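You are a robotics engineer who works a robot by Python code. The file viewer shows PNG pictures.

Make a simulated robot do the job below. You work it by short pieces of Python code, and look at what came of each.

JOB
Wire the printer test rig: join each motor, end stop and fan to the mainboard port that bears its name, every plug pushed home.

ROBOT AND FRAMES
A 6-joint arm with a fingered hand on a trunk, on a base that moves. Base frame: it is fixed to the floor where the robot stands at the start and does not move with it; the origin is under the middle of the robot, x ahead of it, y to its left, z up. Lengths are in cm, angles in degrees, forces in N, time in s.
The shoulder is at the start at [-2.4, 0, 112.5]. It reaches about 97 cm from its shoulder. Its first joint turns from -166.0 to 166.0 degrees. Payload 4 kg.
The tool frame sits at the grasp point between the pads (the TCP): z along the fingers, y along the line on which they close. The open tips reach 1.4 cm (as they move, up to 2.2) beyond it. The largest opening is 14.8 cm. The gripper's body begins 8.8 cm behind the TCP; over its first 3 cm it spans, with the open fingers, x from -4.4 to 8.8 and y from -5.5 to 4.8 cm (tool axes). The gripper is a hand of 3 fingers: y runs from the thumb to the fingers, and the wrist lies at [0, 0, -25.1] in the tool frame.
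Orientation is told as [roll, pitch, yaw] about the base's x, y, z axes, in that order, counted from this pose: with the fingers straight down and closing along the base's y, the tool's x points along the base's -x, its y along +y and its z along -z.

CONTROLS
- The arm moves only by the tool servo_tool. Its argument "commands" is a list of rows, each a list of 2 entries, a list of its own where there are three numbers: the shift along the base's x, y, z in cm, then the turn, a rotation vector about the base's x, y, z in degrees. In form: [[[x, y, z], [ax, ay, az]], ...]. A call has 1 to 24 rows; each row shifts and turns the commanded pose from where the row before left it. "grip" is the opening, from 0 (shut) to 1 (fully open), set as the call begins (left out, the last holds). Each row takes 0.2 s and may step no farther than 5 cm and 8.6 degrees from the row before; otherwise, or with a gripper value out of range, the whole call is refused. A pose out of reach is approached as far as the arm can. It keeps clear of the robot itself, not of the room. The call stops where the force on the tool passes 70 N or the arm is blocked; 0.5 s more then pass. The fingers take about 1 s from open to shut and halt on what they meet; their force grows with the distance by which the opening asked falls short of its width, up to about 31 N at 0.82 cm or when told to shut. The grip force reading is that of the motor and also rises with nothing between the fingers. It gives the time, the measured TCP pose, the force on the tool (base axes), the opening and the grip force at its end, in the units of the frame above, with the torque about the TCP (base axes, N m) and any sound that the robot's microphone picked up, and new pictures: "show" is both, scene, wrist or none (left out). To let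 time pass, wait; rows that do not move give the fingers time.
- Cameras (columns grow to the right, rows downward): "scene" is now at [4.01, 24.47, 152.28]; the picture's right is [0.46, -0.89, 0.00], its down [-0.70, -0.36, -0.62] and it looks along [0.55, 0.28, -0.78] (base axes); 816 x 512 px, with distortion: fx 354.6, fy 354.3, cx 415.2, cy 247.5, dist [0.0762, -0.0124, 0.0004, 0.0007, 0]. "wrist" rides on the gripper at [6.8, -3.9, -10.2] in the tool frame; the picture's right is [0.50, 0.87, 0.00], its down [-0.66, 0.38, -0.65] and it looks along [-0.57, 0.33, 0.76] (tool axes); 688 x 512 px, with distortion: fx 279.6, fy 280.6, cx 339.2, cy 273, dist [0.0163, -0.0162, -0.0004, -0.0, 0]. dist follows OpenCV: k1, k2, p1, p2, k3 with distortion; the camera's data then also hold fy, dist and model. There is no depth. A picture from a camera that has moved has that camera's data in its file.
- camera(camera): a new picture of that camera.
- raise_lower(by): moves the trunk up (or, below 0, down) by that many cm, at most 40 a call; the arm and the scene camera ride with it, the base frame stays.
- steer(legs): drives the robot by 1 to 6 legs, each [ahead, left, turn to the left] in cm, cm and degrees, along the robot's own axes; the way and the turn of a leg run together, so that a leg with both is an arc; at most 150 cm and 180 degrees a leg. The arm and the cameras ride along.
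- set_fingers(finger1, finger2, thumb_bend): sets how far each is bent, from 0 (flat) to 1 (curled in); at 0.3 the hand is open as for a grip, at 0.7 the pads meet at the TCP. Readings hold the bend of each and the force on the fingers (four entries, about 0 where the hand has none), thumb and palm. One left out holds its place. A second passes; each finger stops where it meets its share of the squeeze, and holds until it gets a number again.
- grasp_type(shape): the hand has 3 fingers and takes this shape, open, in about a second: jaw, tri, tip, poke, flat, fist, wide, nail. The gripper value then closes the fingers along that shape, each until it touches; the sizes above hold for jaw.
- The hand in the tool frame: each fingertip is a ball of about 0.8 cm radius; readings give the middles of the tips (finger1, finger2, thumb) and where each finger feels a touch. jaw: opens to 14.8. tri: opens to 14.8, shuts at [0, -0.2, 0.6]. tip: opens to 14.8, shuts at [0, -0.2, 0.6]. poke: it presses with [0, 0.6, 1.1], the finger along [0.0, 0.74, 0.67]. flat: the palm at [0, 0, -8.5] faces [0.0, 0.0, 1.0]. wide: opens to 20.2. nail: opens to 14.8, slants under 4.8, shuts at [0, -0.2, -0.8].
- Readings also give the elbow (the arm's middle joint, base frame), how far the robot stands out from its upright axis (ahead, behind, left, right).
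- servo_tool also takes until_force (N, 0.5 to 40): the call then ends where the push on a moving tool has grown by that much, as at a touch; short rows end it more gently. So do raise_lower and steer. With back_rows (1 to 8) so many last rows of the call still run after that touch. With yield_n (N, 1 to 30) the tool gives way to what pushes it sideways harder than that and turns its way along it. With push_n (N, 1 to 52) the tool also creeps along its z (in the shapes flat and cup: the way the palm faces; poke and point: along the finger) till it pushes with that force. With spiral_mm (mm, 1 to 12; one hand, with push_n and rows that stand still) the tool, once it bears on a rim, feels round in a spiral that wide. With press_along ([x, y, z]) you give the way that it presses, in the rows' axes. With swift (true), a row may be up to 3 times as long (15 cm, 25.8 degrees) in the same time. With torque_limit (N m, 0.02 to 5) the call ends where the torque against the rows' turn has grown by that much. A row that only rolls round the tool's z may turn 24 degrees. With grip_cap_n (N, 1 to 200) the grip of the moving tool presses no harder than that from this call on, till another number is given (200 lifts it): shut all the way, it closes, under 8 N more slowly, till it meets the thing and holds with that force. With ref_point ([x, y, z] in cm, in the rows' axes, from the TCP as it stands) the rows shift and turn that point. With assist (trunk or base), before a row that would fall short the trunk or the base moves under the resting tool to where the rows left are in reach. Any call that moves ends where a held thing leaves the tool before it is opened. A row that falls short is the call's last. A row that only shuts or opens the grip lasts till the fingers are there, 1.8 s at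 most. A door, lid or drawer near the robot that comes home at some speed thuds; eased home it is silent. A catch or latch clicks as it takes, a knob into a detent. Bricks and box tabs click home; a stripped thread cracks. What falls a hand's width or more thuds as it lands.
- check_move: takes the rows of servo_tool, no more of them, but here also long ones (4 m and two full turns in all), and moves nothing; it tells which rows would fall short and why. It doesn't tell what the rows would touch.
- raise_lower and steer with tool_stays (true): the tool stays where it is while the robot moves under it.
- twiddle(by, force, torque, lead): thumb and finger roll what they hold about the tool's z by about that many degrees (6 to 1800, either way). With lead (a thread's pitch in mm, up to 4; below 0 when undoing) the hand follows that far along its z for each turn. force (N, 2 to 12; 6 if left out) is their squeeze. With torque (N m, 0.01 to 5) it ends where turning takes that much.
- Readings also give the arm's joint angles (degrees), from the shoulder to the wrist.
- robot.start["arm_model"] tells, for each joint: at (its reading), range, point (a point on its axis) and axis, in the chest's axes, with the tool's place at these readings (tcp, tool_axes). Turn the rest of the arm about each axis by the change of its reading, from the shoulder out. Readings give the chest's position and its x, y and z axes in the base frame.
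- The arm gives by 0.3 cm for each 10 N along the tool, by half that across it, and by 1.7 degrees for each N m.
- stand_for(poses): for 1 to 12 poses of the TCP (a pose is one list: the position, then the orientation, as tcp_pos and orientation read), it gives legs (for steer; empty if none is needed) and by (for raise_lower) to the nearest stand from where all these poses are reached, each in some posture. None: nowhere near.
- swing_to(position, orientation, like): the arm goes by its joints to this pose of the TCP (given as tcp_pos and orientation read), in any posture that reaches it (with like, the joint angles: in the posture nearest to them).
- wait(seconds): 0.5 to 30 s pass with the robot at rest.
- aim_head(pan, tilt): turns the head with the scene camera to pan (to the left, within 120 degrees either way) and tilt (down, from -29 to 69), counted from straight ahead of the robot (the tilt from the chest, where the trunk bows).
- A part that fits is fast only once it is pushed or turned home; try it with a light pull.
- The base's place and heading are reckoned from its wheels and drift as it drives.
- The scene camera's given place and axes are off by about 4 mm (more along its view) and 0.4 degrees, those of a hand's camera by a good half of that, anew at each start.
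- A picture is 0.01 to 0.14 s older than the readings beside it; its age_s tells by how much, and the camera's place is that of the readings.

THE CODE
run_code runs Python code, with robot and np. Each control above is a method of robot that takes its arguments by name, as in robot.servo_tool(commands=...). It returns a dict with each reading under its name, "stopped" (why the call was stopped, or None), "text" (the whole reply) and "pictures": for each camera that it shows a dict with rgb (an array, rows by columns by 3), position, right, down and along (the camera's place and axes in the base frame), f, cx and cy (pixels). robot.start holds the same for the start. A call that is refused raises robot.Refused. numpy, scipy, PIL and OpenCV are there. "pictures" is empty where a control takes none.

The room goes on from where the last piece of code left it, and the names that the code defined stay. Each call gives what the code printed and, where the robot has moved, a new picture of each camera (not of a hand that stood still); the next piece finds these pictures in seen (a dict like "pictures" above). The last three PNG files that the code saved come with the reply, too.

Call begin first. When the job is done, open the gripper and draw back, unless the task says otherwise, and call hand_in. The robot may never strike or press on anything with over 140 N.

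Request:
begin()

```text
The code runs in /workdir/runs/start0.
clock: 0.0
tcp_pos: [27.77, 20.51, 114.45]
orientation: [-0.1, 0.0, 0.0]
contact_force: [-0.1, 0.0, -0.6]
wrist_torque: [0.0, -0.03, 0.0]
gripper_width: 14.81
finger_force: 0.1
shape: jaw
bend: [0.3, 0.3, 0.3]
finger forces: [0.1, 0.0, 0.1, 0.0, 0.0, 0.0]
fingertips: [[7.12, 4.11, 0.61], [-7.12, 4.09, 0.59], [-0.02, -8.22, 0.56]]
joint angles: [-37.8, -6.7, 0.0, 114.6, -5.1, 66.2, -50.4]
elbow: [1.74, -0.37, 149.89]
trunk travel left (down, up): [-27.5, 4.2]
robot x, y, heading: [-0.14, 0.06, -0.3]
stands out: [36.1, 27.8, 37.8, 26.0]
chest position: [-5.41, -0.03, 112.89]
chest axes: [[0.9912, 0.0, -0.1322], [0.0, 1.0, 0.0], [0.1322, 0.0, 0.9912]]
head pan, tilt: [27.1, 51.7]
at 0 s; pictures: scene, wrist
```

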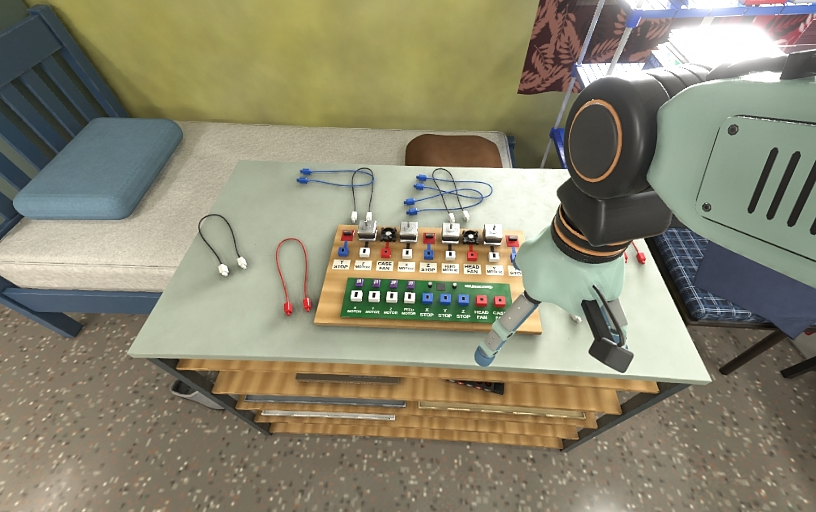

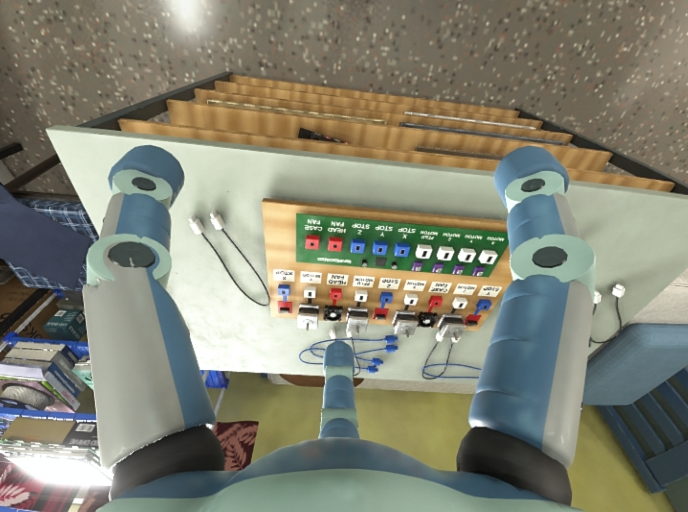

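```python
import cv2, os
from PIL import Image
print(os.getcwd())
s=robot.start
for k,v in s.items():
    if k=='pictures':
        for c,p in v.items():
            print(c,{kk:(vv if kk!='rgb' else vv.shape) for kk,vv in p.items()})
    else: print(k,v)
def crop(p,x0,y0,x1,y1,sc,name):
    im=p['rgb'][y0:y1,x0:x1]
    im=cv2.resize(im,None,fx=sc,fy=sc,interpolation=cv2.INTER_CUBIC)
    Image.fromarray(im).save(name)
crop(s['pictures']['scene'],280,150,560,345,5,'a.png')
crop(s['pictures']['wrist'],170,180,530,400,4,'b.png')
```

```text
/workdir/runs/start0
stopped None
text clock: 0.0
tcp_pos: [27.77, 20.51, 114.45]
orientation: [-0.1, 0.0, 0.0]
contact_force: [-0.1, 0.0, -0.6]
wrist_torque: [0.0, -0.03, 0.0]
gripper_width: 14.81
finger_force: 0.1
shape: jaw
bend: [0.3, 0.3, 0.3]
finger forces: [0.1, 0.0, 0.1, 0.0, 0.0, 0.0]
fingertips: [[7.12, 4.11, 0.61], [-7.12, 4.09, 0.59], [-0.02, -8.22, 0.56]]
joint angles: [-37.8, -6.7, 0.0, 114.6, -5.1, 66.2, -50.4]
elbow: [1.74, -0.37, 149.89]
trunk travel left (down, up): [-27.5, 4.2]
robot x, y, heading: [-0.14, 0.06, -0.3]
stands out: [36.1, 27.8, 37.8, 26.0]
chest position: [-5.41, -0.03, 112.89]
chest axes: [[0.9912, 0.0, -0.1322], [0.0, 1.0, 0.0], [0.1322, 0.0, 0.9912]]
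head pan, tilt: [27.1, 51.7]
clock 0.0
tcp_pos [27.77, 20.51, 114.45]
orientation [-0.1, 0.0, 0.0]
contact_force [-0.1, 0.0, -0.6]
wrist_torque [0.0, -0.03, 0.0]
gripper_width 14.81
finger_force 0.1
shape jaw
bend [0.3, 0.3, 0.3]
finger forces [0.1, 0.0, 0.1, 0.0, 0.0, 0.0]
fingertips [[7.12, 4.11, 0.61], [-7.12, 4.09, 0.59], [-0.02, -8.22, 0.56]]
joint angles [-37.8, -6.7, 0.0, 114.6, -5.1, 66.2, -50.4]
elbow [1.74, -0.37, 149.89]
trunk travel left (down, up) [-27.5, 4.2]
robot x, y, heading [-0.14, 0.06, -0.3]
stands out [36.1, 27.8, 37.8, 26.0]
chest position [-5.41, -0.03, 112.89]
chest axes [[0.9912, 0.0, -0.1322], [0.0, 1.0, 0.0], [0.1322, 0.0, 0.9912]]
head pan, tilt [27.1, 51.7]
scene {'position': array([  4.01,  24.47, 152.28]), 'right': array([ 0.4557, -0.8901,  0.    ]), 'down': array([-0.6986, -0.3577, -0.6197]), 'along': array([ 0.5516,  0.2824, -0.7849]), 'f': 354.6, 'cx': 415.2, 'cy': 247.5, 'fy': 354.3, 'dist': array([ 0.0762, -0.0124,  0.0004,  0.0007,  0.    ]), 'model': 'radial', 'age_s': 0.048, 'rgb': (512, 816, 3)}
wrist {'position': array([ 21.1 ,  16.5 , 124.44]), 'right': array([-4.996e-01,  8.663e-01, -5.000e-04]), 'down': array([0.6551, 0.3782, 0.6541]), 'along': array([ 0.5668,  0.3264, -0.7565]), 'f': 279.6, 'cx': 339.2, 'cy': 273.0, 'fy': 280.6, 'dist': array([ 0.0163, -0.0162, -0.0004, -0.    ,  0.    ]), 'model': 'radial', 'age_s': 0.045, 'rgb': (512, 688, 3)}
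arm_model {'at': [-37.79, -6.71, 0.0, 114.59, -5.09, 66.18, -50.39], 'range': [[-164.0, 164.0], [-84.0, 118.0], [0.0, 0.0], [2.0, 147.0], [-164.0, 164.0], [-115.0, 115.0], [-172.0, 172.0]], 'point': [[3.0, 0.0, -16.75], [3.0, 0.0, 0.0], [1.96, -0.8, 11.16], [2.53, -0.37, 37.63], [11.77, 6.8, 37.85], [29.44, 20.5, 30.63], [30.37, 20.5, 23.69]], 'axis': [[0.0, 0.0, -1.0], [-0.6128, 0.7902, 0.0], [0.0, 0.0, 0.0], [-0.6128, 0.7902, 0.0], [0.752, 0.5832, -0.3071], [-0.6319, 0.7704, -0.0844], [0.1324, -0.0001, -0.9912]], 'slides': [False, False, False, False, False, False, False], 'tcp': [32.76, 20.5, 5.78], 'tool_axes': [[-0.9912, 0.0001, -0.1324], [0.0001, 1.0, -0.0001], [0.1324, -0.0001, -0.9912]]}
at 0 s; pictures: a.png, b.png
```

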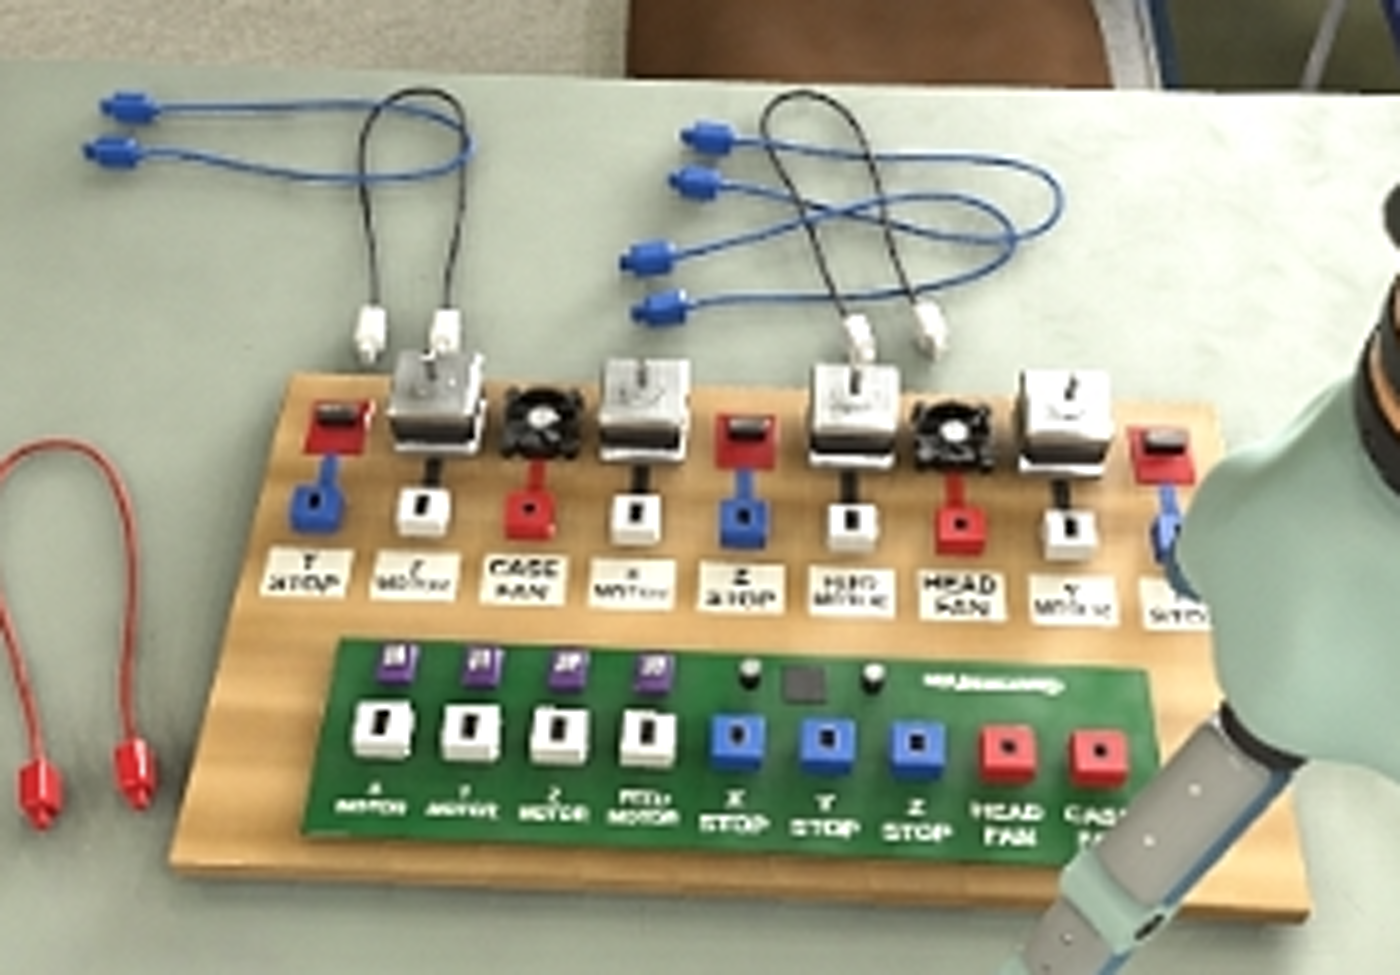

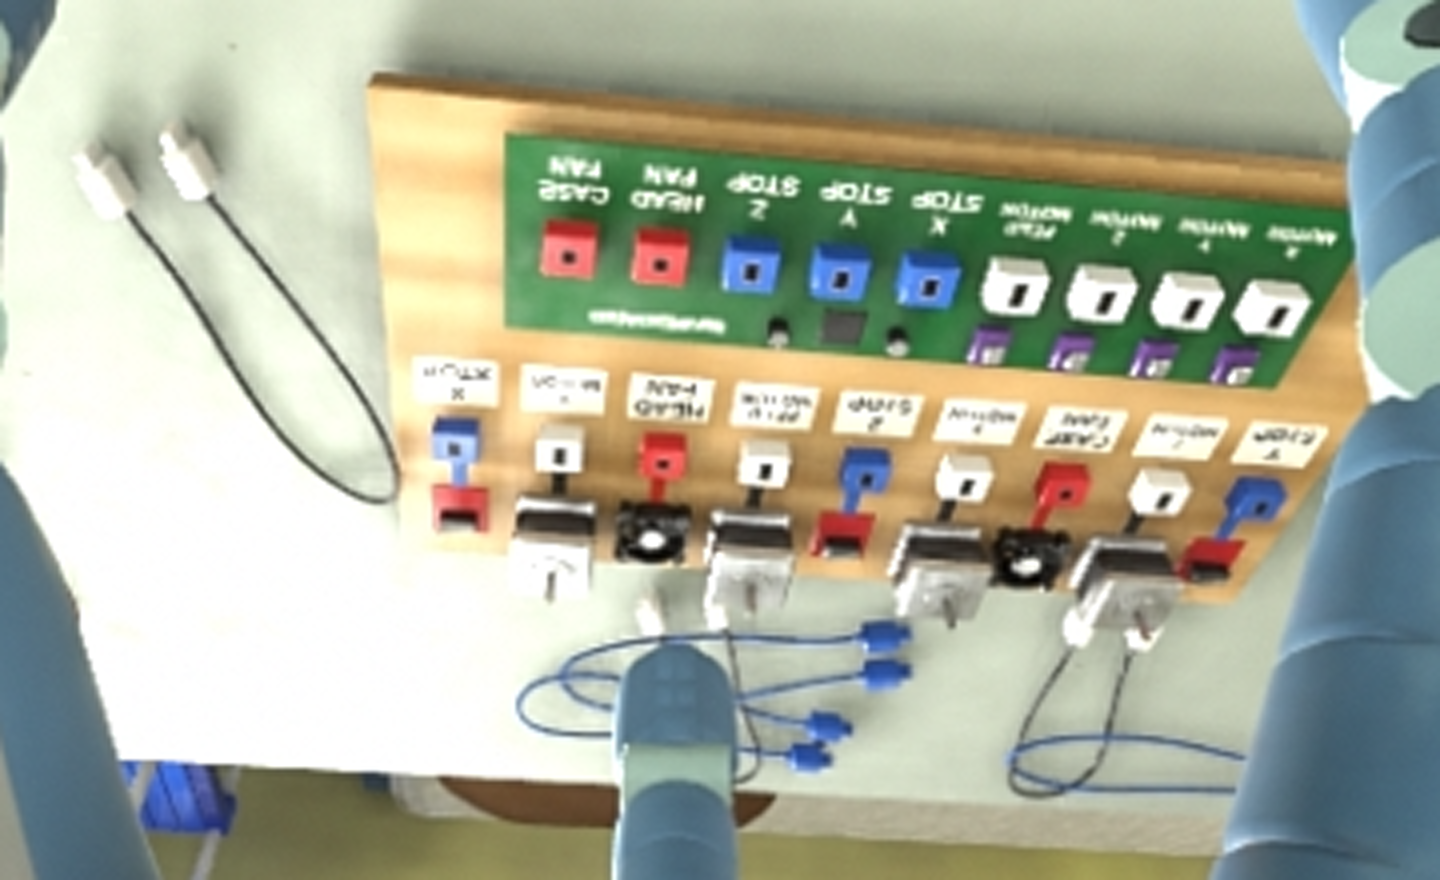

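```python
import time
from scipy.spatial.transform import Rotation as Rot
np.set_printoptions(precision=2,suppress=True,linewidth=160)
def Kmat(p): return np.array([[p['f'],0,p['cx']],[0,p['fy'],p['cy']],[0,0,1.]])
def Rcam(p): return np.array([p['right'],p['down'],p['along']]).T
def ray(p,uv):
    x=cv2.undistortPoints(np.array([[uv]],float),Kmat(p),np.array(p['dist']))[0,0]
    d=Rcam(p)@np.array([x[0],x[1],1.]); return np.array(p['position']),d/np.linalg.norm(d)
def onz(p,uv,z):
    o,d=ray(p,uv); return o+d*(z-o[2])/d[2]
def proj(p,X):
    X=np.atleast_2d(np.array(X,float)); c=(X-np.array(p['position']))@Rcam(p)
    x=c[:,0]/c[:,2]; y=c[:,1]/c[:,2]; r2=x*x+y*y; k1,k2,p1,p2,k3=p['dist']
    r2c=np.minimum(r2,4)
    g=1+k1*r2c+k2*r2c**2+k3*r2c**3
    xd=x*g+2*p1*x*y+p2*(r2+2*x*x); yd=y*g+p1*(r2+2*y*y)+2*p2*x*y
    return np.stack([xd*p['f']+p['cx'],yd*p['fy']+p['cy']],1)
def tri(obs):
    A=np.zeros((3,3));b=np.zeros(3);rs=[]
    for p,uv in obs:
        o,d=ray(p,uv);M=np.eye(3)-np.outer(d,d);A+=M;b+=M@o;rs.append((o,M))
    X=np.linalg.solve(A,b); return X,[round(float(np.linalg.norm(M@(X-o))),2) for o,M in rs]
ps=s['pictures']['scene'];pw=s['pictures']['wrist']
A=lambda x,y:(280+(x+.5)/5-.5,150+(y+.5)/5-.5); B=lambda x,y:(170+(x+.5)/4-.5,180+(y+.5)/4-.5)
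for n,a,b in [('casefan port',(1099,750),(568,258)),('xstop port',(737,735),(930,287)),('xmotor port',(380,723),(1280,318)),('ystop dev',(314,500),(1265,503)),('headfan dev',(960,524),(662,464)),('board corner',(1310,912),(370,85)),('blue plug',(660,306),(885,636)),('blue plug2',(712,137),(810,757))]:
    print(n,tri([(ps,A(*a)),(pw,B(*b))]))
print(tri([(ps,(711,380)),(pw,(46,129))]))
```

```text
casefan port (array([46.58, 25.98, 85.8 ]), [0.22, 0.22])
xstop port (array([40.29, 40.09, 85.59]), [0.24, 0.24])
xmotor port (array([33.81, 54.11, 85.8 ]), [0.35, 0.35])
ystop dev (array([42.93, 63.96, 85.05]), [0.17, 0.17])
headfan dev (array([55.72, 35.71, 85.19]), [0.27, 0.27])
board corner (array([44.19, 16.11, 84.32]), [0.17, 0.17])
blue plug (array([64.13, 56.17, 82.7 ]), [0.27, 0.27])
blue plug2 (array([77.25, 59.53, 83.23]), [0.25, 0.25])
(array([ 50.65, -14.15,  81.72]), [0.01, 0.01])
at 0 s; pictures: none, as the robot has not moved
```

```python
for uv in [(128,353),(711,380),(240,160),(570,169),(224,270),(242,262),(289,309),(307,304),(640,258),(303,172),(302,181)]:
    print(uv,onz(ps,uv,82.2))
for uv in [(270,434),(565,450)]:
    print('floor',uv,onz(ps,uv,0))
for sh in ['tri','tip','nail','poke','jaw']:
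    r=robot.grasp_type(shape=sh); print(sh,r['fingertips'],r['bend'],r['gripper_width'])
    if sh in('tip','nail','jaw'):
        for g in (0.3,0.15,0.0):
            r=robot.servo_tool(commands=[[[0,0,0],[0,0,0]]]*5,grip=g,show='both'); print('  ',g,r['fingertips'],r['bend'],r['gripper_width'],r['finger_force'])
            if g==0.15:
                im=r['pictures']['scene']['rgb'][150:400,440:690]
                im=cv2.resize(im,(512,512),interpolation=cv2.INTER_CUBIC)
                Image.fromarray(np.hstack([im,r['pictures']['wrist']['rgb']])).save(sh+'.png')
print(r['text'])
```

```text
(128, 353) [ 3.97 87.94 82.2 ]
(711, 380) [ 50.35 -13.89  82.2 ]
(240, 160) [ 59.21 112.8   82.2 ]
(570, 169) [100.98  22.16  82.2 ]
(224, 270) [26.75 86.68 82.2 ]
(242, 262) [30.36 84.69 82.2 ]
(289, 309) [25.34 66.49 82.2 ]
(307, 304) [28.08 63.78 82.2 ]
(640, 258) [74.94  0.33 82.2 ]
(303, 172) [63.6 92.7 82.2]
(302, 181) [60.25 90.45 82.2 ]
floor (270, 434) [ 5.84 87.2   0.  ]
floor (565, 450) [ 51.51 -13.15   0.  ]
tri [[7.12, 4.11, 0.61], [-7.12, 4.09, 0.59], [-0.02, -8.22, 0.56]] [0.3, 0.3, 0.3] 14.81
tip [[7.12, 4.11, 0.61], [-7.12, 4.09, 0.59], [-0.02, -8.22, 0.56]] [0.3, 0.3, 0.3] 14.81
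   0.3 [[2.64, 1.5, 0.56], [-2.6, 1.47, 0.62], [-0.04, -3.01, 0.54]] [0.58, 0.58, 0.57] 4.5 0.0
   0.15 [[1.72, 1.0, 0.49], [-1.74, 0.98, 0.52], [-0.03, -1.92, 0.6]] [0.64, 0.64, 0.64] 2.37 0.0
   0.0 [[0.53, 0.42, 0.61], [-0.54, 0.42, 0.51], [0.01, -0.47, 0.51]] [0.71, 0.71, 0.7] 0.0 30.9
nail [[6.24, 3.54, 1.01], [-6.26, 3.58, 1.02], [0.0, -7.52, 0.89]] [0.35, 0.35, 0.33] 13.7
   0.3 [[2.66, 1.55, -0.87], [-2.68, 1.46, -0.84], [0.02, -2.94, -0.88]] [0.62, 0.62, 0.51] 4.37 0.1
   0.15 [[1.61, 0.91, -0.84], [-1.57, 0.89, -0.83], [0.04, -1.89, -0.85]] [0.7, 0.7, 0.57] 2.11 0.1
   0.0 [[0.45, 0.42, -0.9], [-0.56, 0.4, -0.9], [0.01, -0.39, -0.85]] [0.75, 0.75, 0.84] 0.0 31.1
poke [[1.51, 0.95, -3.04], [-1.35, 0.8, -3.04], [-0.02, 0.5, 0.51]] [0.78, 0.79, 0.93] 0.0
jaw [[6.97, 4.04, 0.65], [-6.92, 4.07, 0.61], [0.05, -8.06, 0.7]] [0.31, 0.3, 0.31] 14.69
   0.3 [[2.55, 1.48, 0.62], [-2.67, 1.46, 0.61], [0.0, -3.01, 0.6]] [0.58, 0.58, 0.58] 4.4 0.1
   0.15 [[1.54, 0.91, 0.63], [-1.55, 0.94, 0.54], [0.05, -1.93, 0.55]] [0.64, 0.65, 0.64] 2.26 0.2
   0.0 [[0.51, 0.44, 0.69], [-0.48, 0.46, 0.52], [0.0, -0.41, 0.63]] [0.71, 0.71, 0.7] 0.0 30.9
clock: 25.8
tcp_pos: [27.77, 20.51, 114.45]
orientation: [-0.1, 0.0, 0.0]
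contact_force: [0.2, 0.2, 0.3]
mean force: [0.06, 0.0, -0.11]
wrist_torque: [0.01, -0.01, 0.0]
gripper_width: 0.0
finger_force: 30.9
shape: jaw
bend: [0.71, 0.71, 0.7]
finger forces: [0.1, 0.1, 0.1, 0.0, 0.0, 0.0]
fingertips: [[0.51, 0.44, 0.69], [-0.48, 0.46, 0.52], [0.0, -0.41, 0.63]]
joint angles: [-37.8, -6.7, 0.0, 114.6, -5.1, 66.2, -50.4]
elbow: [1.74, -0.37, 149.89]
joints allow a turn about the tool's z of: [220.0, -120.0]
trunk travel left (down, up): [-27.5, 4.2]
robot x, y, heading: [-0.14, 0.06, -0.3]
stands out: [33.4, 27.8, 37.8, 26.0]
chest position: [-5.41, -0.03, 112.89]
chest axes: [[0.9912, 0.0, -0.1322], [0.0, 1.0, 0.0], [0.1322, 0.0, 0.9912]]
head pan, tilt: [27.1, 51.7]
at 26 s; pictures: scene, wrist, tip.png, nail.png, jaw.png
```

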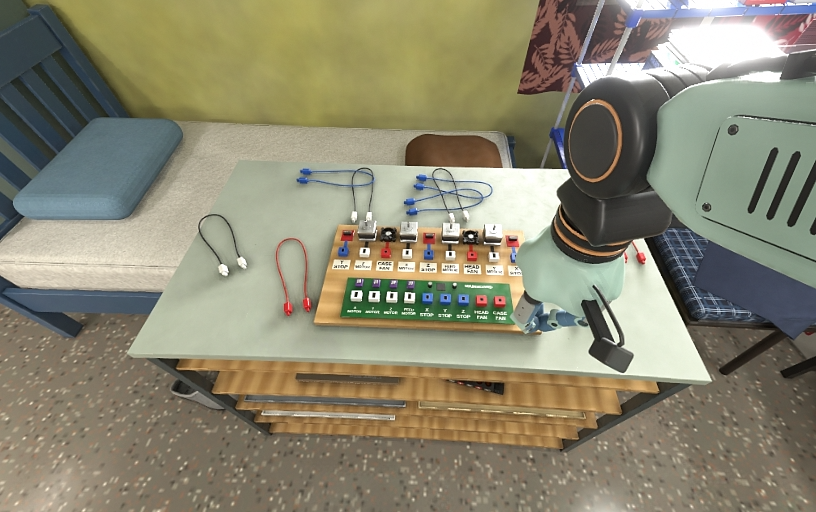

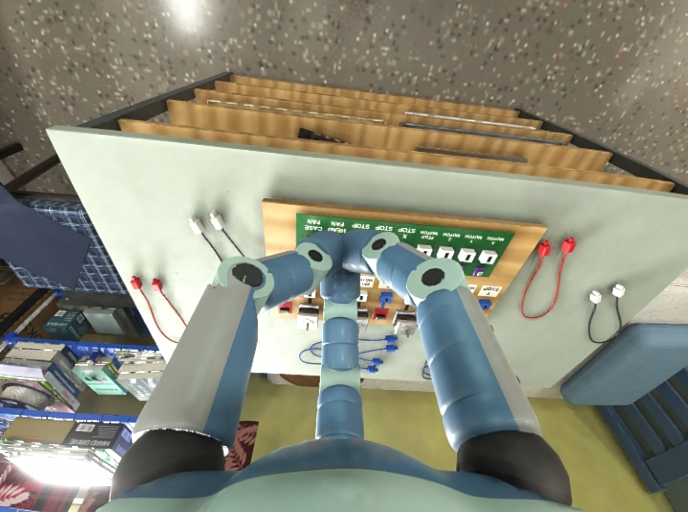

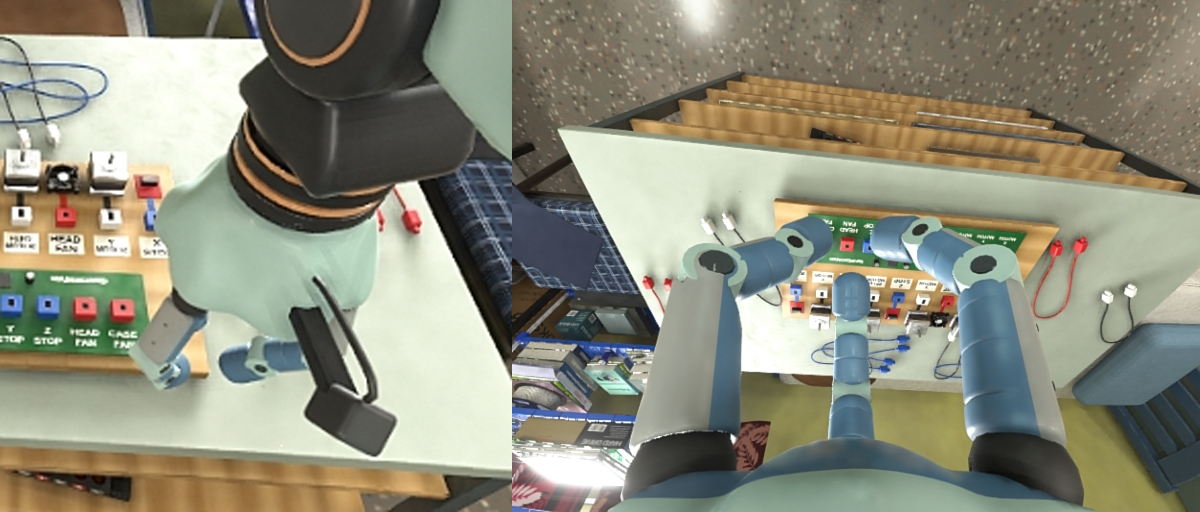

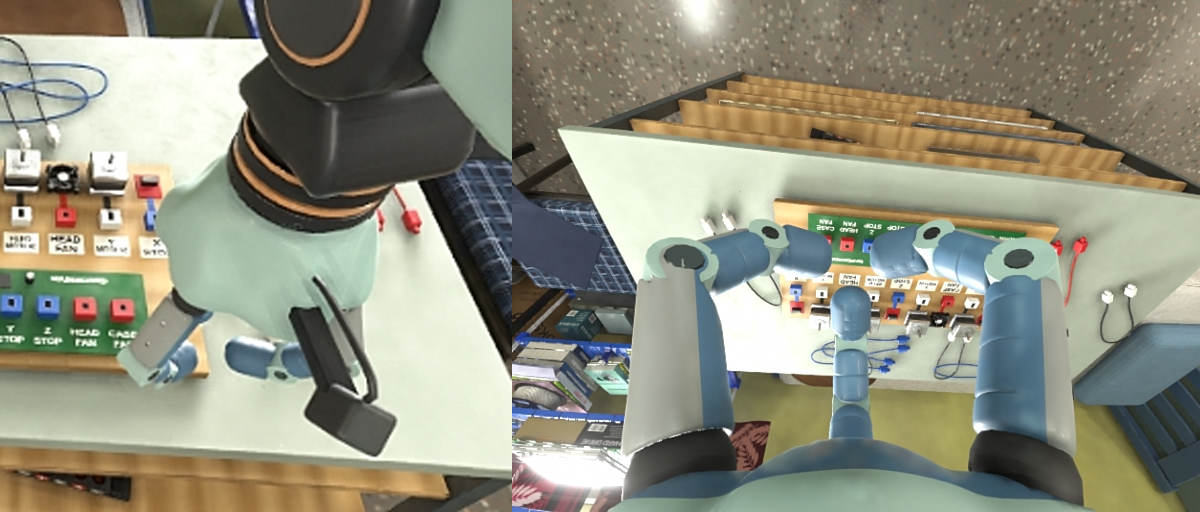

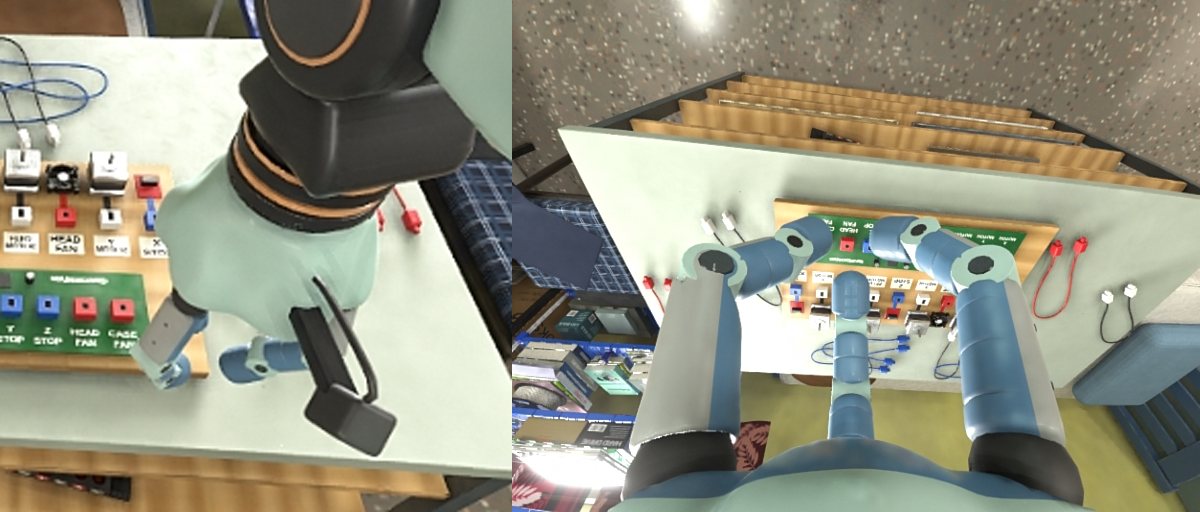

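```python
R0=np.diag([-1.,1,-1])
def o2R(o): return Rot.from_euler('xyz',o,degrees=True).as_matrix()@R0
def R2o(R): return Rot.from_matrix(R@R0.T).as_euler('xyz',degrees=True)
def rv(v): return Rot.from_rotvec(np.array(v,float),degrees=True).as_matrix()
def Rz(a): return rv([0,0,a])
def unit(v): v=np.array(v,float); return v/np.linalg.norm(v)
last=r
Z=[[0,0,0],[0,0,0]]
def upd(r):
    global last; last=r; return r
def pose(r=None):
    r=r or last; return np.array(r['tcp_pos'],float),o2R(r['orientation'])
def sv(rows,**k): return upd(robot.servo_tool(commands=rows,**k))
def mkrows(p0,Ra,p1,Rb,step=3.0,astep=7.0):
    d=np.array(p1,float)-p0; w=Rot.from_matrix(Rb@Ra.T).as_rotvec(degrees=True)
    n=max(1,int(np.ceil(max(np.linalg.norm(d)/step,np.linalg.norm(w)/astep))))
    return [[(d/n).tolist(),(w/n).tolist()]]*n
def brief(r=None):
    r=r or last
    print('t',r['clock'],'p',r['tcp_pos'],'o',r['orientation'],'F',r['contact_force'],'w',r['gripper_width'],'ff',r['finger forces'],'J',r['joint angles'],'STOP' if r['stopped'] else '',r['stopped'] or '')
def goto(p1=None,Rb=None,step=3.0,astep=7.0,quiet=True,**k):
    p0,Ra=pose()
    if p1 is None: p1=p0
    if Rb is None: Rb=Ra
    rows=mkrows(p0,Ra,p1,Rb,step,astep)
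    for i in range(0,len(rows),24):
        r=sv(rows[i:i+24],**k)
        if r['stopped']: print('STOPPED',r['stopped']); break
    if not quiet: brief()
    return r
def chk(p1,Rb,p0=None):
    pa,Ra=pose()
    return robot.check_move(commands=[[(np.array(p1)-pa).tolist(),Rot.from_matrix(Rb@Ra.T).as_rotvec(degrees=True).tolist()]])
def cam(c): 
    r=robot.camera(camera=c); return r['pictures'][c]
def save(p,name): Image.fromarray(p['rgb'] if isinstance(p,dict) else p).save(name)
r=goto([5,-38,118],Rz(-70)@R0,grip=1.0,quiet=False)
print(r['text'])
r=upd(robot.aim_head(pan=0,tilt=69)); save(r['pictures']['scene'],'a.png')
r=upd(robot.aim_head(pan=24,tilt=50))
```

```text
t 29.3 p [11.66, -20.98, 116.95] o [0.1, -0.1, -49.5] F [1.1, 1.2, 0.4] w 14.74 ff [0.0, 0.0, 0.0, 0.0, 0.0, 0.0] J [64.4, -23.0, 0.0, 127.3, 7.3, 72.5, -106.8]  
clock: 29.3
tcp_pos: [11.66, -20.98, 116.95]
orientation: [0.1, -0.1, -49.5]
contact_force: [1.1, 1.2, 0.4]
wrist_torque: [-0.03, 0.05, 0.0]
gripper_width: 14.74
finger_force: 0.0
shape: jaw
bend: [0.3, 0.3, 0.3]
finger forces: [0.0, 0.0, 0.0, 0.0, 0.0, 0.0]
fingertips: [[7.08, 4.04, 0.6], [-7.16, 4.07, 0.55], [0.0, -8.25, 0.57]]
joint angles: [64.4, -23.0, 0.0, 127.3, 7.3, 72.5, -106.8]
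elbow: [-2.3, 9.82, 148.95]
out of reach, approached as far as the arm can: row 16 (row 16: the arm would meet the robot's body; short by 3.1 cm and 3.0 degrees)
joints allow a turn about the tool's z of: [270.0, -60.0]
trunk travel left (down, up): [-27.5, 4.2]
robot x, y, heading: [-0.14, 0.06, -0.3]
stands out: [26.0, 27.8, 37.9, 27.5]
chest position: [-5.43, 0.02, 112.89]
chest axes: [[0.9912, -0.0001, -0.1321], [0.0, 1.0, -0.0004], [0.1321, 0.0004, 0.9912]]
head pan, tilt: [27.1, 51.7]
at 31 s; pictures: scene, wrist, a.png
```

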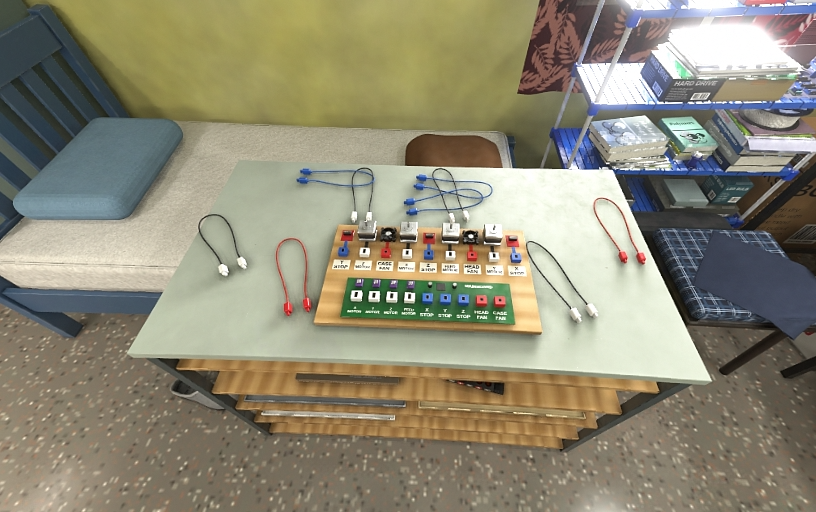

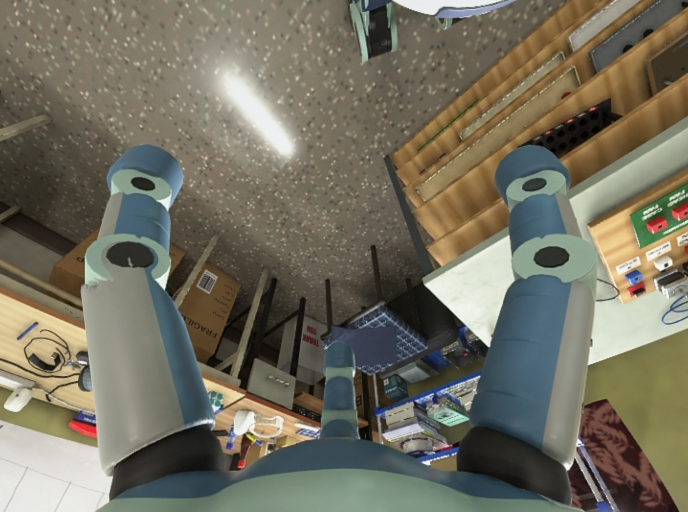

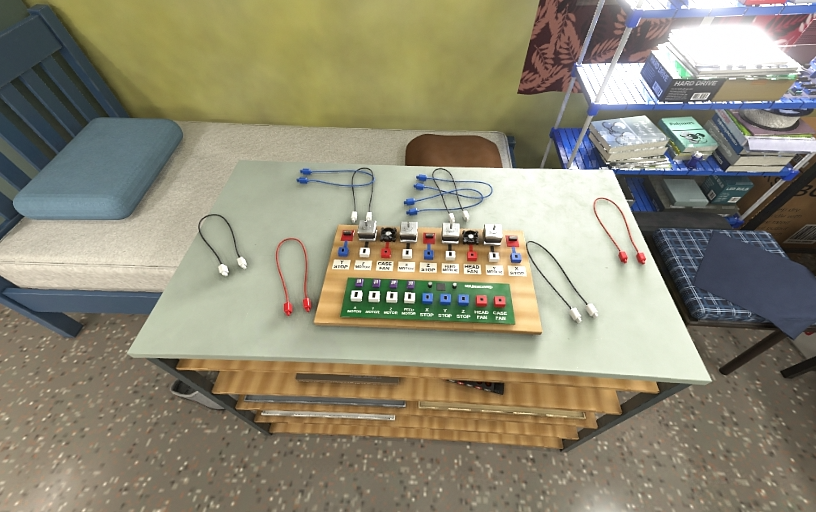

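```python
print(r['text'])
P0=r['pictures']['scene']
print({k:v for k,v in P0.items() if k!='rgb'})
crop(P0,170,140,670,350,3,'a.png')
```

```text
clock: 31.3
tcp_pos: [11.7, -21.03, 116.95]
orientation: [0.0, -0.1, -49.5]
contact_force: [-0.2, 0.8, -0.4]
wrist_torque: [0.03, -0.01, 0.02]
gripper_width: 14.74
finger_force: 0.0
shape: jaw
bend: [0.3, 0.3, 0.3]
finger forces: [0.0, 0.0, 0.1, 0.1, 0.0, 0.0]
fingertips: [[7.08, 4.04, 0.6], [-7.16, 4.07, 0.55], [0.0, -8.25, 0.57]]
joint angles: [64.3, -23.0, 0.0, 127.3, 7.2, 72.4, -106.6]
elbow: [-2.3, 9.82, 148.95]
trunk travel left (down, up): [-27.5, 4.2]
robot x, y, heading: [-0.14, 0.06, -0.3]
stands out: [26.0, 27.8, 37.8, 27.5]
chest position: [-5.41, -0.03, 112.89]
chest axes: [[0.9912, 0.0, -0.1322], [0.0, 1.0, 0.0], [0.1322, 0.0, 0.9912]]
head pan, tilt: [27.1, 51.7]
cut short: leg 1
{'position': array([  4.01,  24.47, 152.28]), 'right': array([ 0.46, -0.89,  0.  ]), 'down': array([-0.7 , -0.36, -0.62]), 'along': array([ 0.55,  0.28, -0.78]), 'f': 354.6, 'cx': 415.2, 'cy': 247.5, 'fy': 354.3, 'dist': array([ 0.08, -0.01,  0.  ,  0.  ,  0.  ]), 'model': 'radial', 'age_s': 0.039}
at 31 s; pictures: a.png
```

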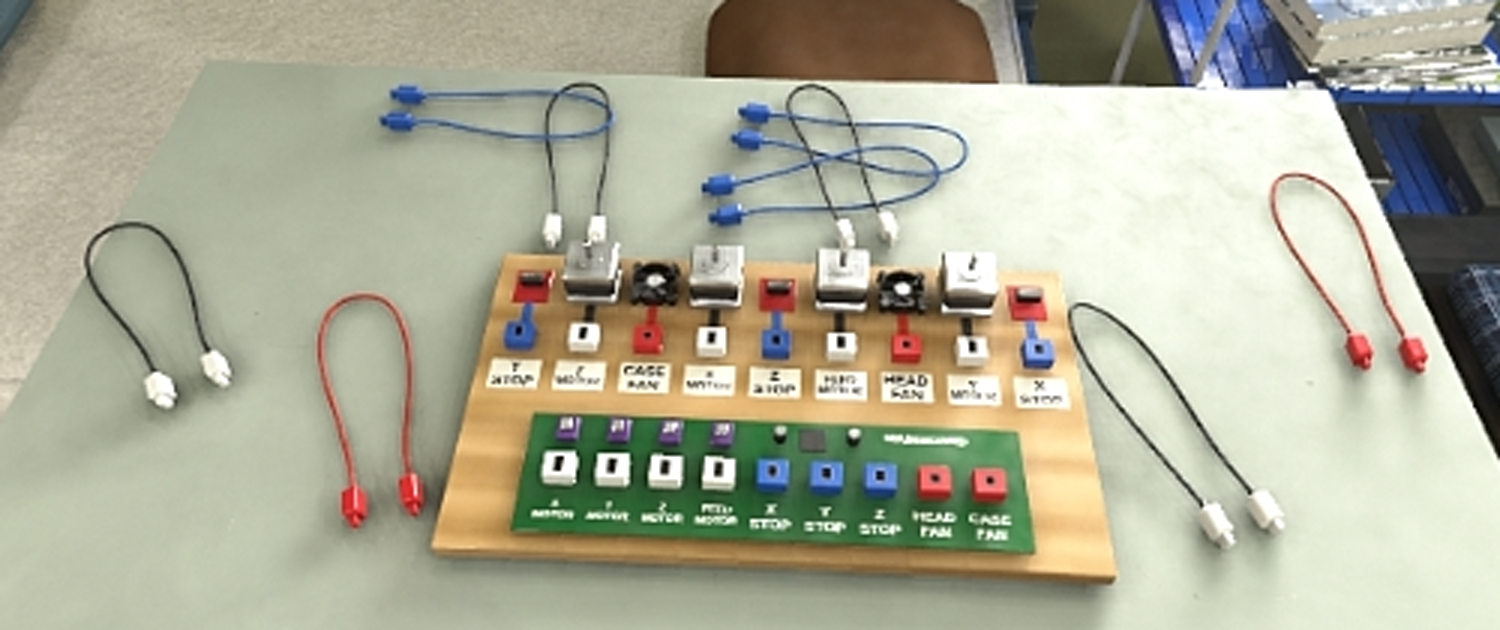

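```python
goto([30,-20,117],Rz(-30)@R0); goto([38,-5,117],R0,quiet=False)
r=upd(robot.aim_head(pan=0,tilt=69)); save(r['pictures']['scene'],'a.png'); print(r['head pan, tilt'],r['stopped'])
r=upd(robot.steer(legs=[[0,0,24.8],[0,18,0]])); print(r['text'])
```

```text
t 34.7 p [37.82, -4.89, 116.78] o [0.3, 0.0, 0.1] F [0.0, -0.7, 0.1] w 14.74 ff [0.0, 0.0, 0.0, 0.0, 0.0, 0.0] J [7.8, -3.2, 0.0, 104.7, 1.3, 71.0, -98.4]  
[-0.1, 68.7] None
clock: 39.5
tcp_pos: [29.07, 27.11, 116.82]
orientation: [0.1, -0.1, 24.7]
contact_force: [0.2, 0.3, 0.2]
wrist_torque: [0.04, 0.0, 0.04]
gripper_width: 14.74
finger_force: 0.1
shape: jaw
bend: [0.3, 0.3, 0.3]
finger forces: [0.0, 0.0, 0.0, 0.0, 0.1, 0.1]
fingertips: [[7.08, 4.04, 0.6], [-7.16, 4.07, 0.55], [0.0, -8.25, 0.57]]
joint angles: [7.7, -3.2, 0.0, 104.8, 1.1, 70.9, -98.1]
elbow: [-3.43, 17.38, 149.41]
trunk travel left (down, up): [-27.5, 4.2]
robot x, y, heading: [-7.62, 15.62, 24.6]
stands out: [46.1, 27.8, 33.4, 26.0]
chest position: [-12.18, 13.61, 112.96]
chest axes: [[0.901, 0.4131, -0.1322], [-0.4167, 0.9091, 0.0005], [0.1204, 0.0547, 0.9912]]
head pan, tilt: [-0.1, 68.7]
at 40 s; pictures: scene, wrist, a.png
```

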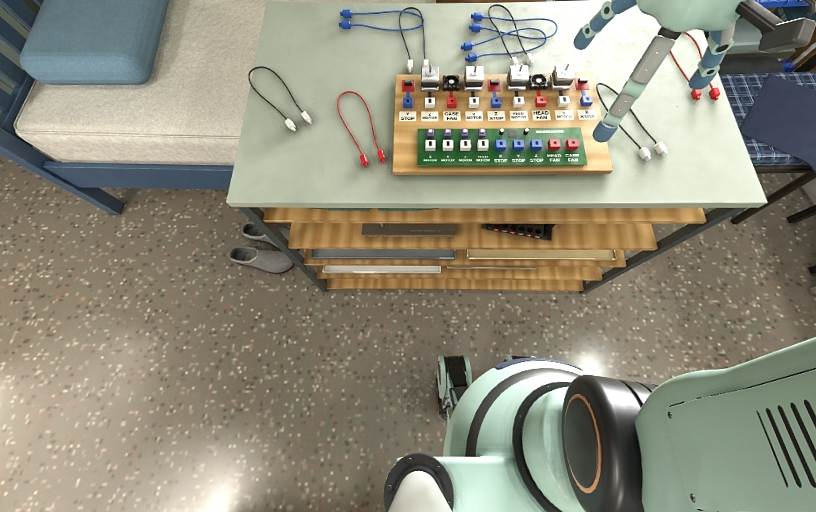

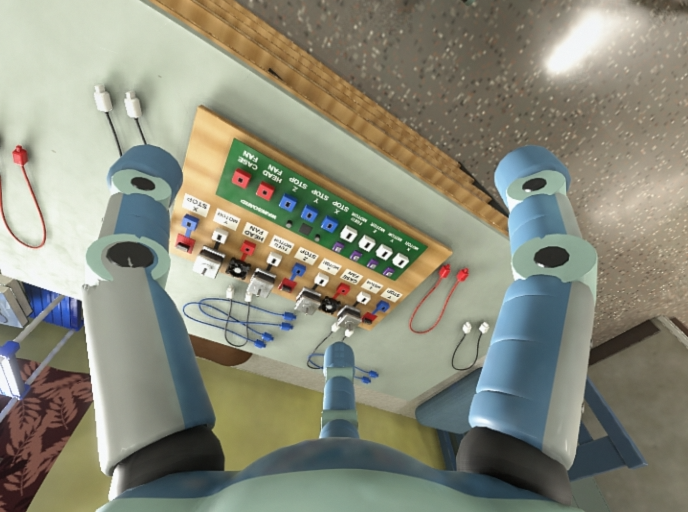

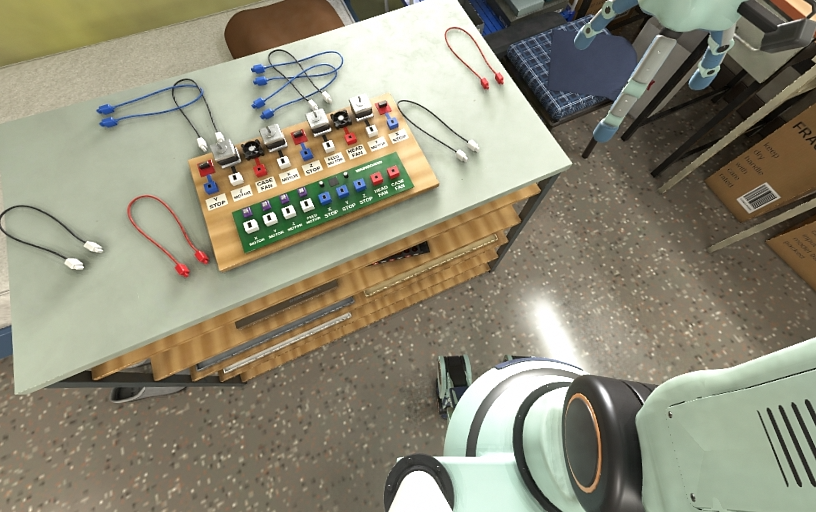

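```python
P=r['pictures']['scene']
TH=24.5; RT=Rz(TH)
def toT(X): return np.array(X)@RT
def frT(X): return np.array(X)@RT.T
for uv,z in [((227,204),82.2),((767,204),82.2),((330,291),2),((585,292),2),((452,356),12)]:
    print(uv,toT(onz(P,uv,z)))
print(toT([-7.62,15.62,0]))
r=upd(robot.steer(legs=[[8,0,0]])); print(r['robot x, y, heading'],r['stopped'])
r=upd(robot.aim_head(pan=-12,tilt=55)); print(r['head pan, tilt'])
CAMP=np.array([6.8,-3.9,-10.2])
# tool down, camera on the robot's side looking ahead
Rd=Rz(TH-30)@R0
goto(frT([50,40,97]),Rd,quiet=False)
```

```text
(227, 204) [39.33 78.45 82.2 ]
(767, 204) [ 39.01 -33.17  82.2 ]
(330, 291) [40.79 74.87  2.  ]
(585, 292) [ 40.66 -32.88   2.  ]
(452, 356) [13.55 24.85 12.  ]
[-0.46 17.37  0.  ]
[-0.1, 19.38, 24.6] None
[-12.0, 55.1]
t 45.0 p [28.9, 56.81, 96.63] o [-0.4, 0.1, -5.3] F [0.8, -0.3, 1.0] w 14.74 ff [0.0, 0.0, 0.0, 0.0, 0.1, 0.0] J [-27.4, 23.5, 0.0, 103.6, -4.9, 46.7, -29.5]
at 45 s; pictures: scene, wrist
```

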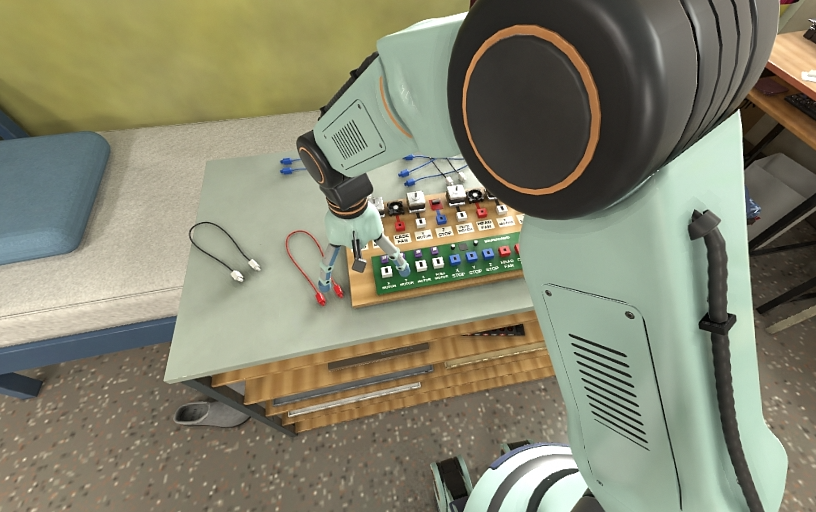

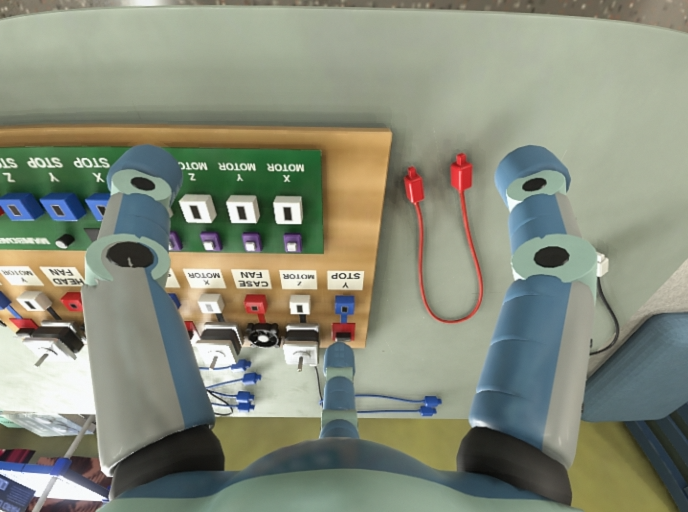

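```python
views=[]
def look(T,R,name=None,**k):
    goto(frT(T),R,**k); sv([Z]); p=cam('wrist'); p['pose']=pose(); views.append(p)
    if name: save(p,name)
    return p
def zoom(p,X,half=60,sc=6):
    c=proj(p,X)[0]; x0=int(c[0]-half);y0=int(c[1]-half)
    M=np.array([[sc,0,-(x0-.5)*sc-.5],[0,sc,-(y0-.5)*sc-.5]],float)
    return cv2.warpAffine(p['rgb'],M,(2*half*sc,2*half*sc),flags=cv2.INTER_CUBIC),(x0,y0,sc)
p1=look([50,49,87],Rd)
p2=look([51,51,87],Rz(TH-30+90)@R0)
brief()
X=frT([51.3,48.2,83])
a,ia=zoom(p1,X,70,5); b,ib=zoom(p2,X,70,5); print(ia,ib)
save(np.hstack([a,b]),'a.png')
```

```text
t 50.0 p [25.14, 67.78, 87.15] o [0.3, 0.1, 84.5] F [0.6, 0.0, 0.0] w 14.74 ff [0.0, 0.1, 0.0, 0.0, 0.1, 0.0] J [-36.5, 41.8, 0.0, 88.9, -6.2, 43.6, -109.1]  
(258, 161, 5) (265, 86, 5)
at 50 s; pictures: scene, wrist, a.png
```

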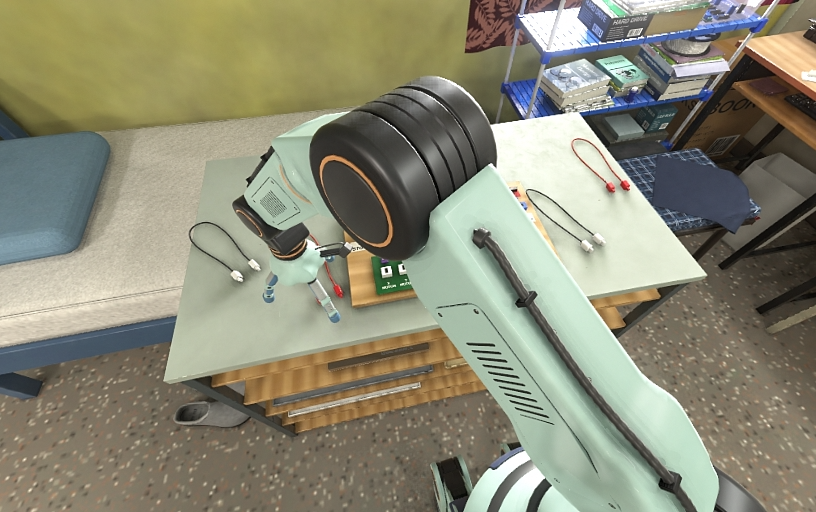

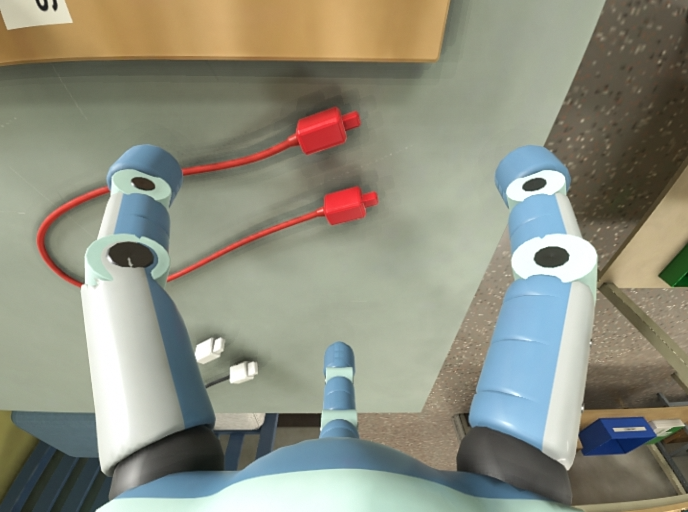

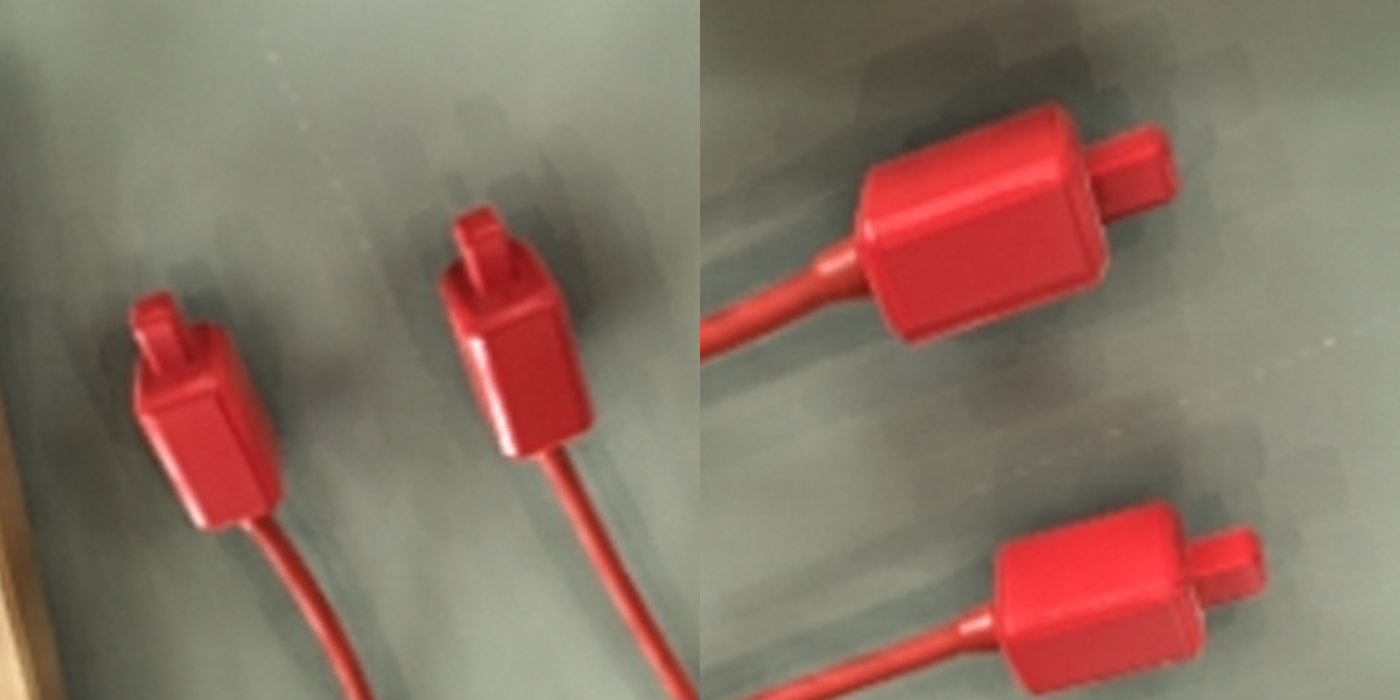

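```python
X=frT([61.5,66.2,83])
p3=look([61,66,86],Rz(TH-30+90)@R0)
p4=look([61.5,66,86],Rz(TH-30+30)@R0)
p5=look([61.5,66,86],Rz(TH-30-40)@R0)
brief()
ims=[zoom(p,X,65,7) for p in (p3,p4,p5)]
print([i[1] for i in ims])
for i,n in zip(ims,'abc'): save(i[0],n+'.png')
```

```text
t 54.5 p [28.23, 84.1, 85.97] o [0.0, -0.4, 51.2] F [0.4, 0.3, -0.2] w 14.74 ff [0.0, 0.0, 0.0, 0.0, 0.0, 0.0] J [-40.8, 79.5, 0.0, 12.2, -5.2, 82.2, -75.3]  
[(258, 180, 7), (263, 180, 7), (274, 182, 7)]
at 55 s; pictures: scene, wrist, a.png, b.png, c.png
```

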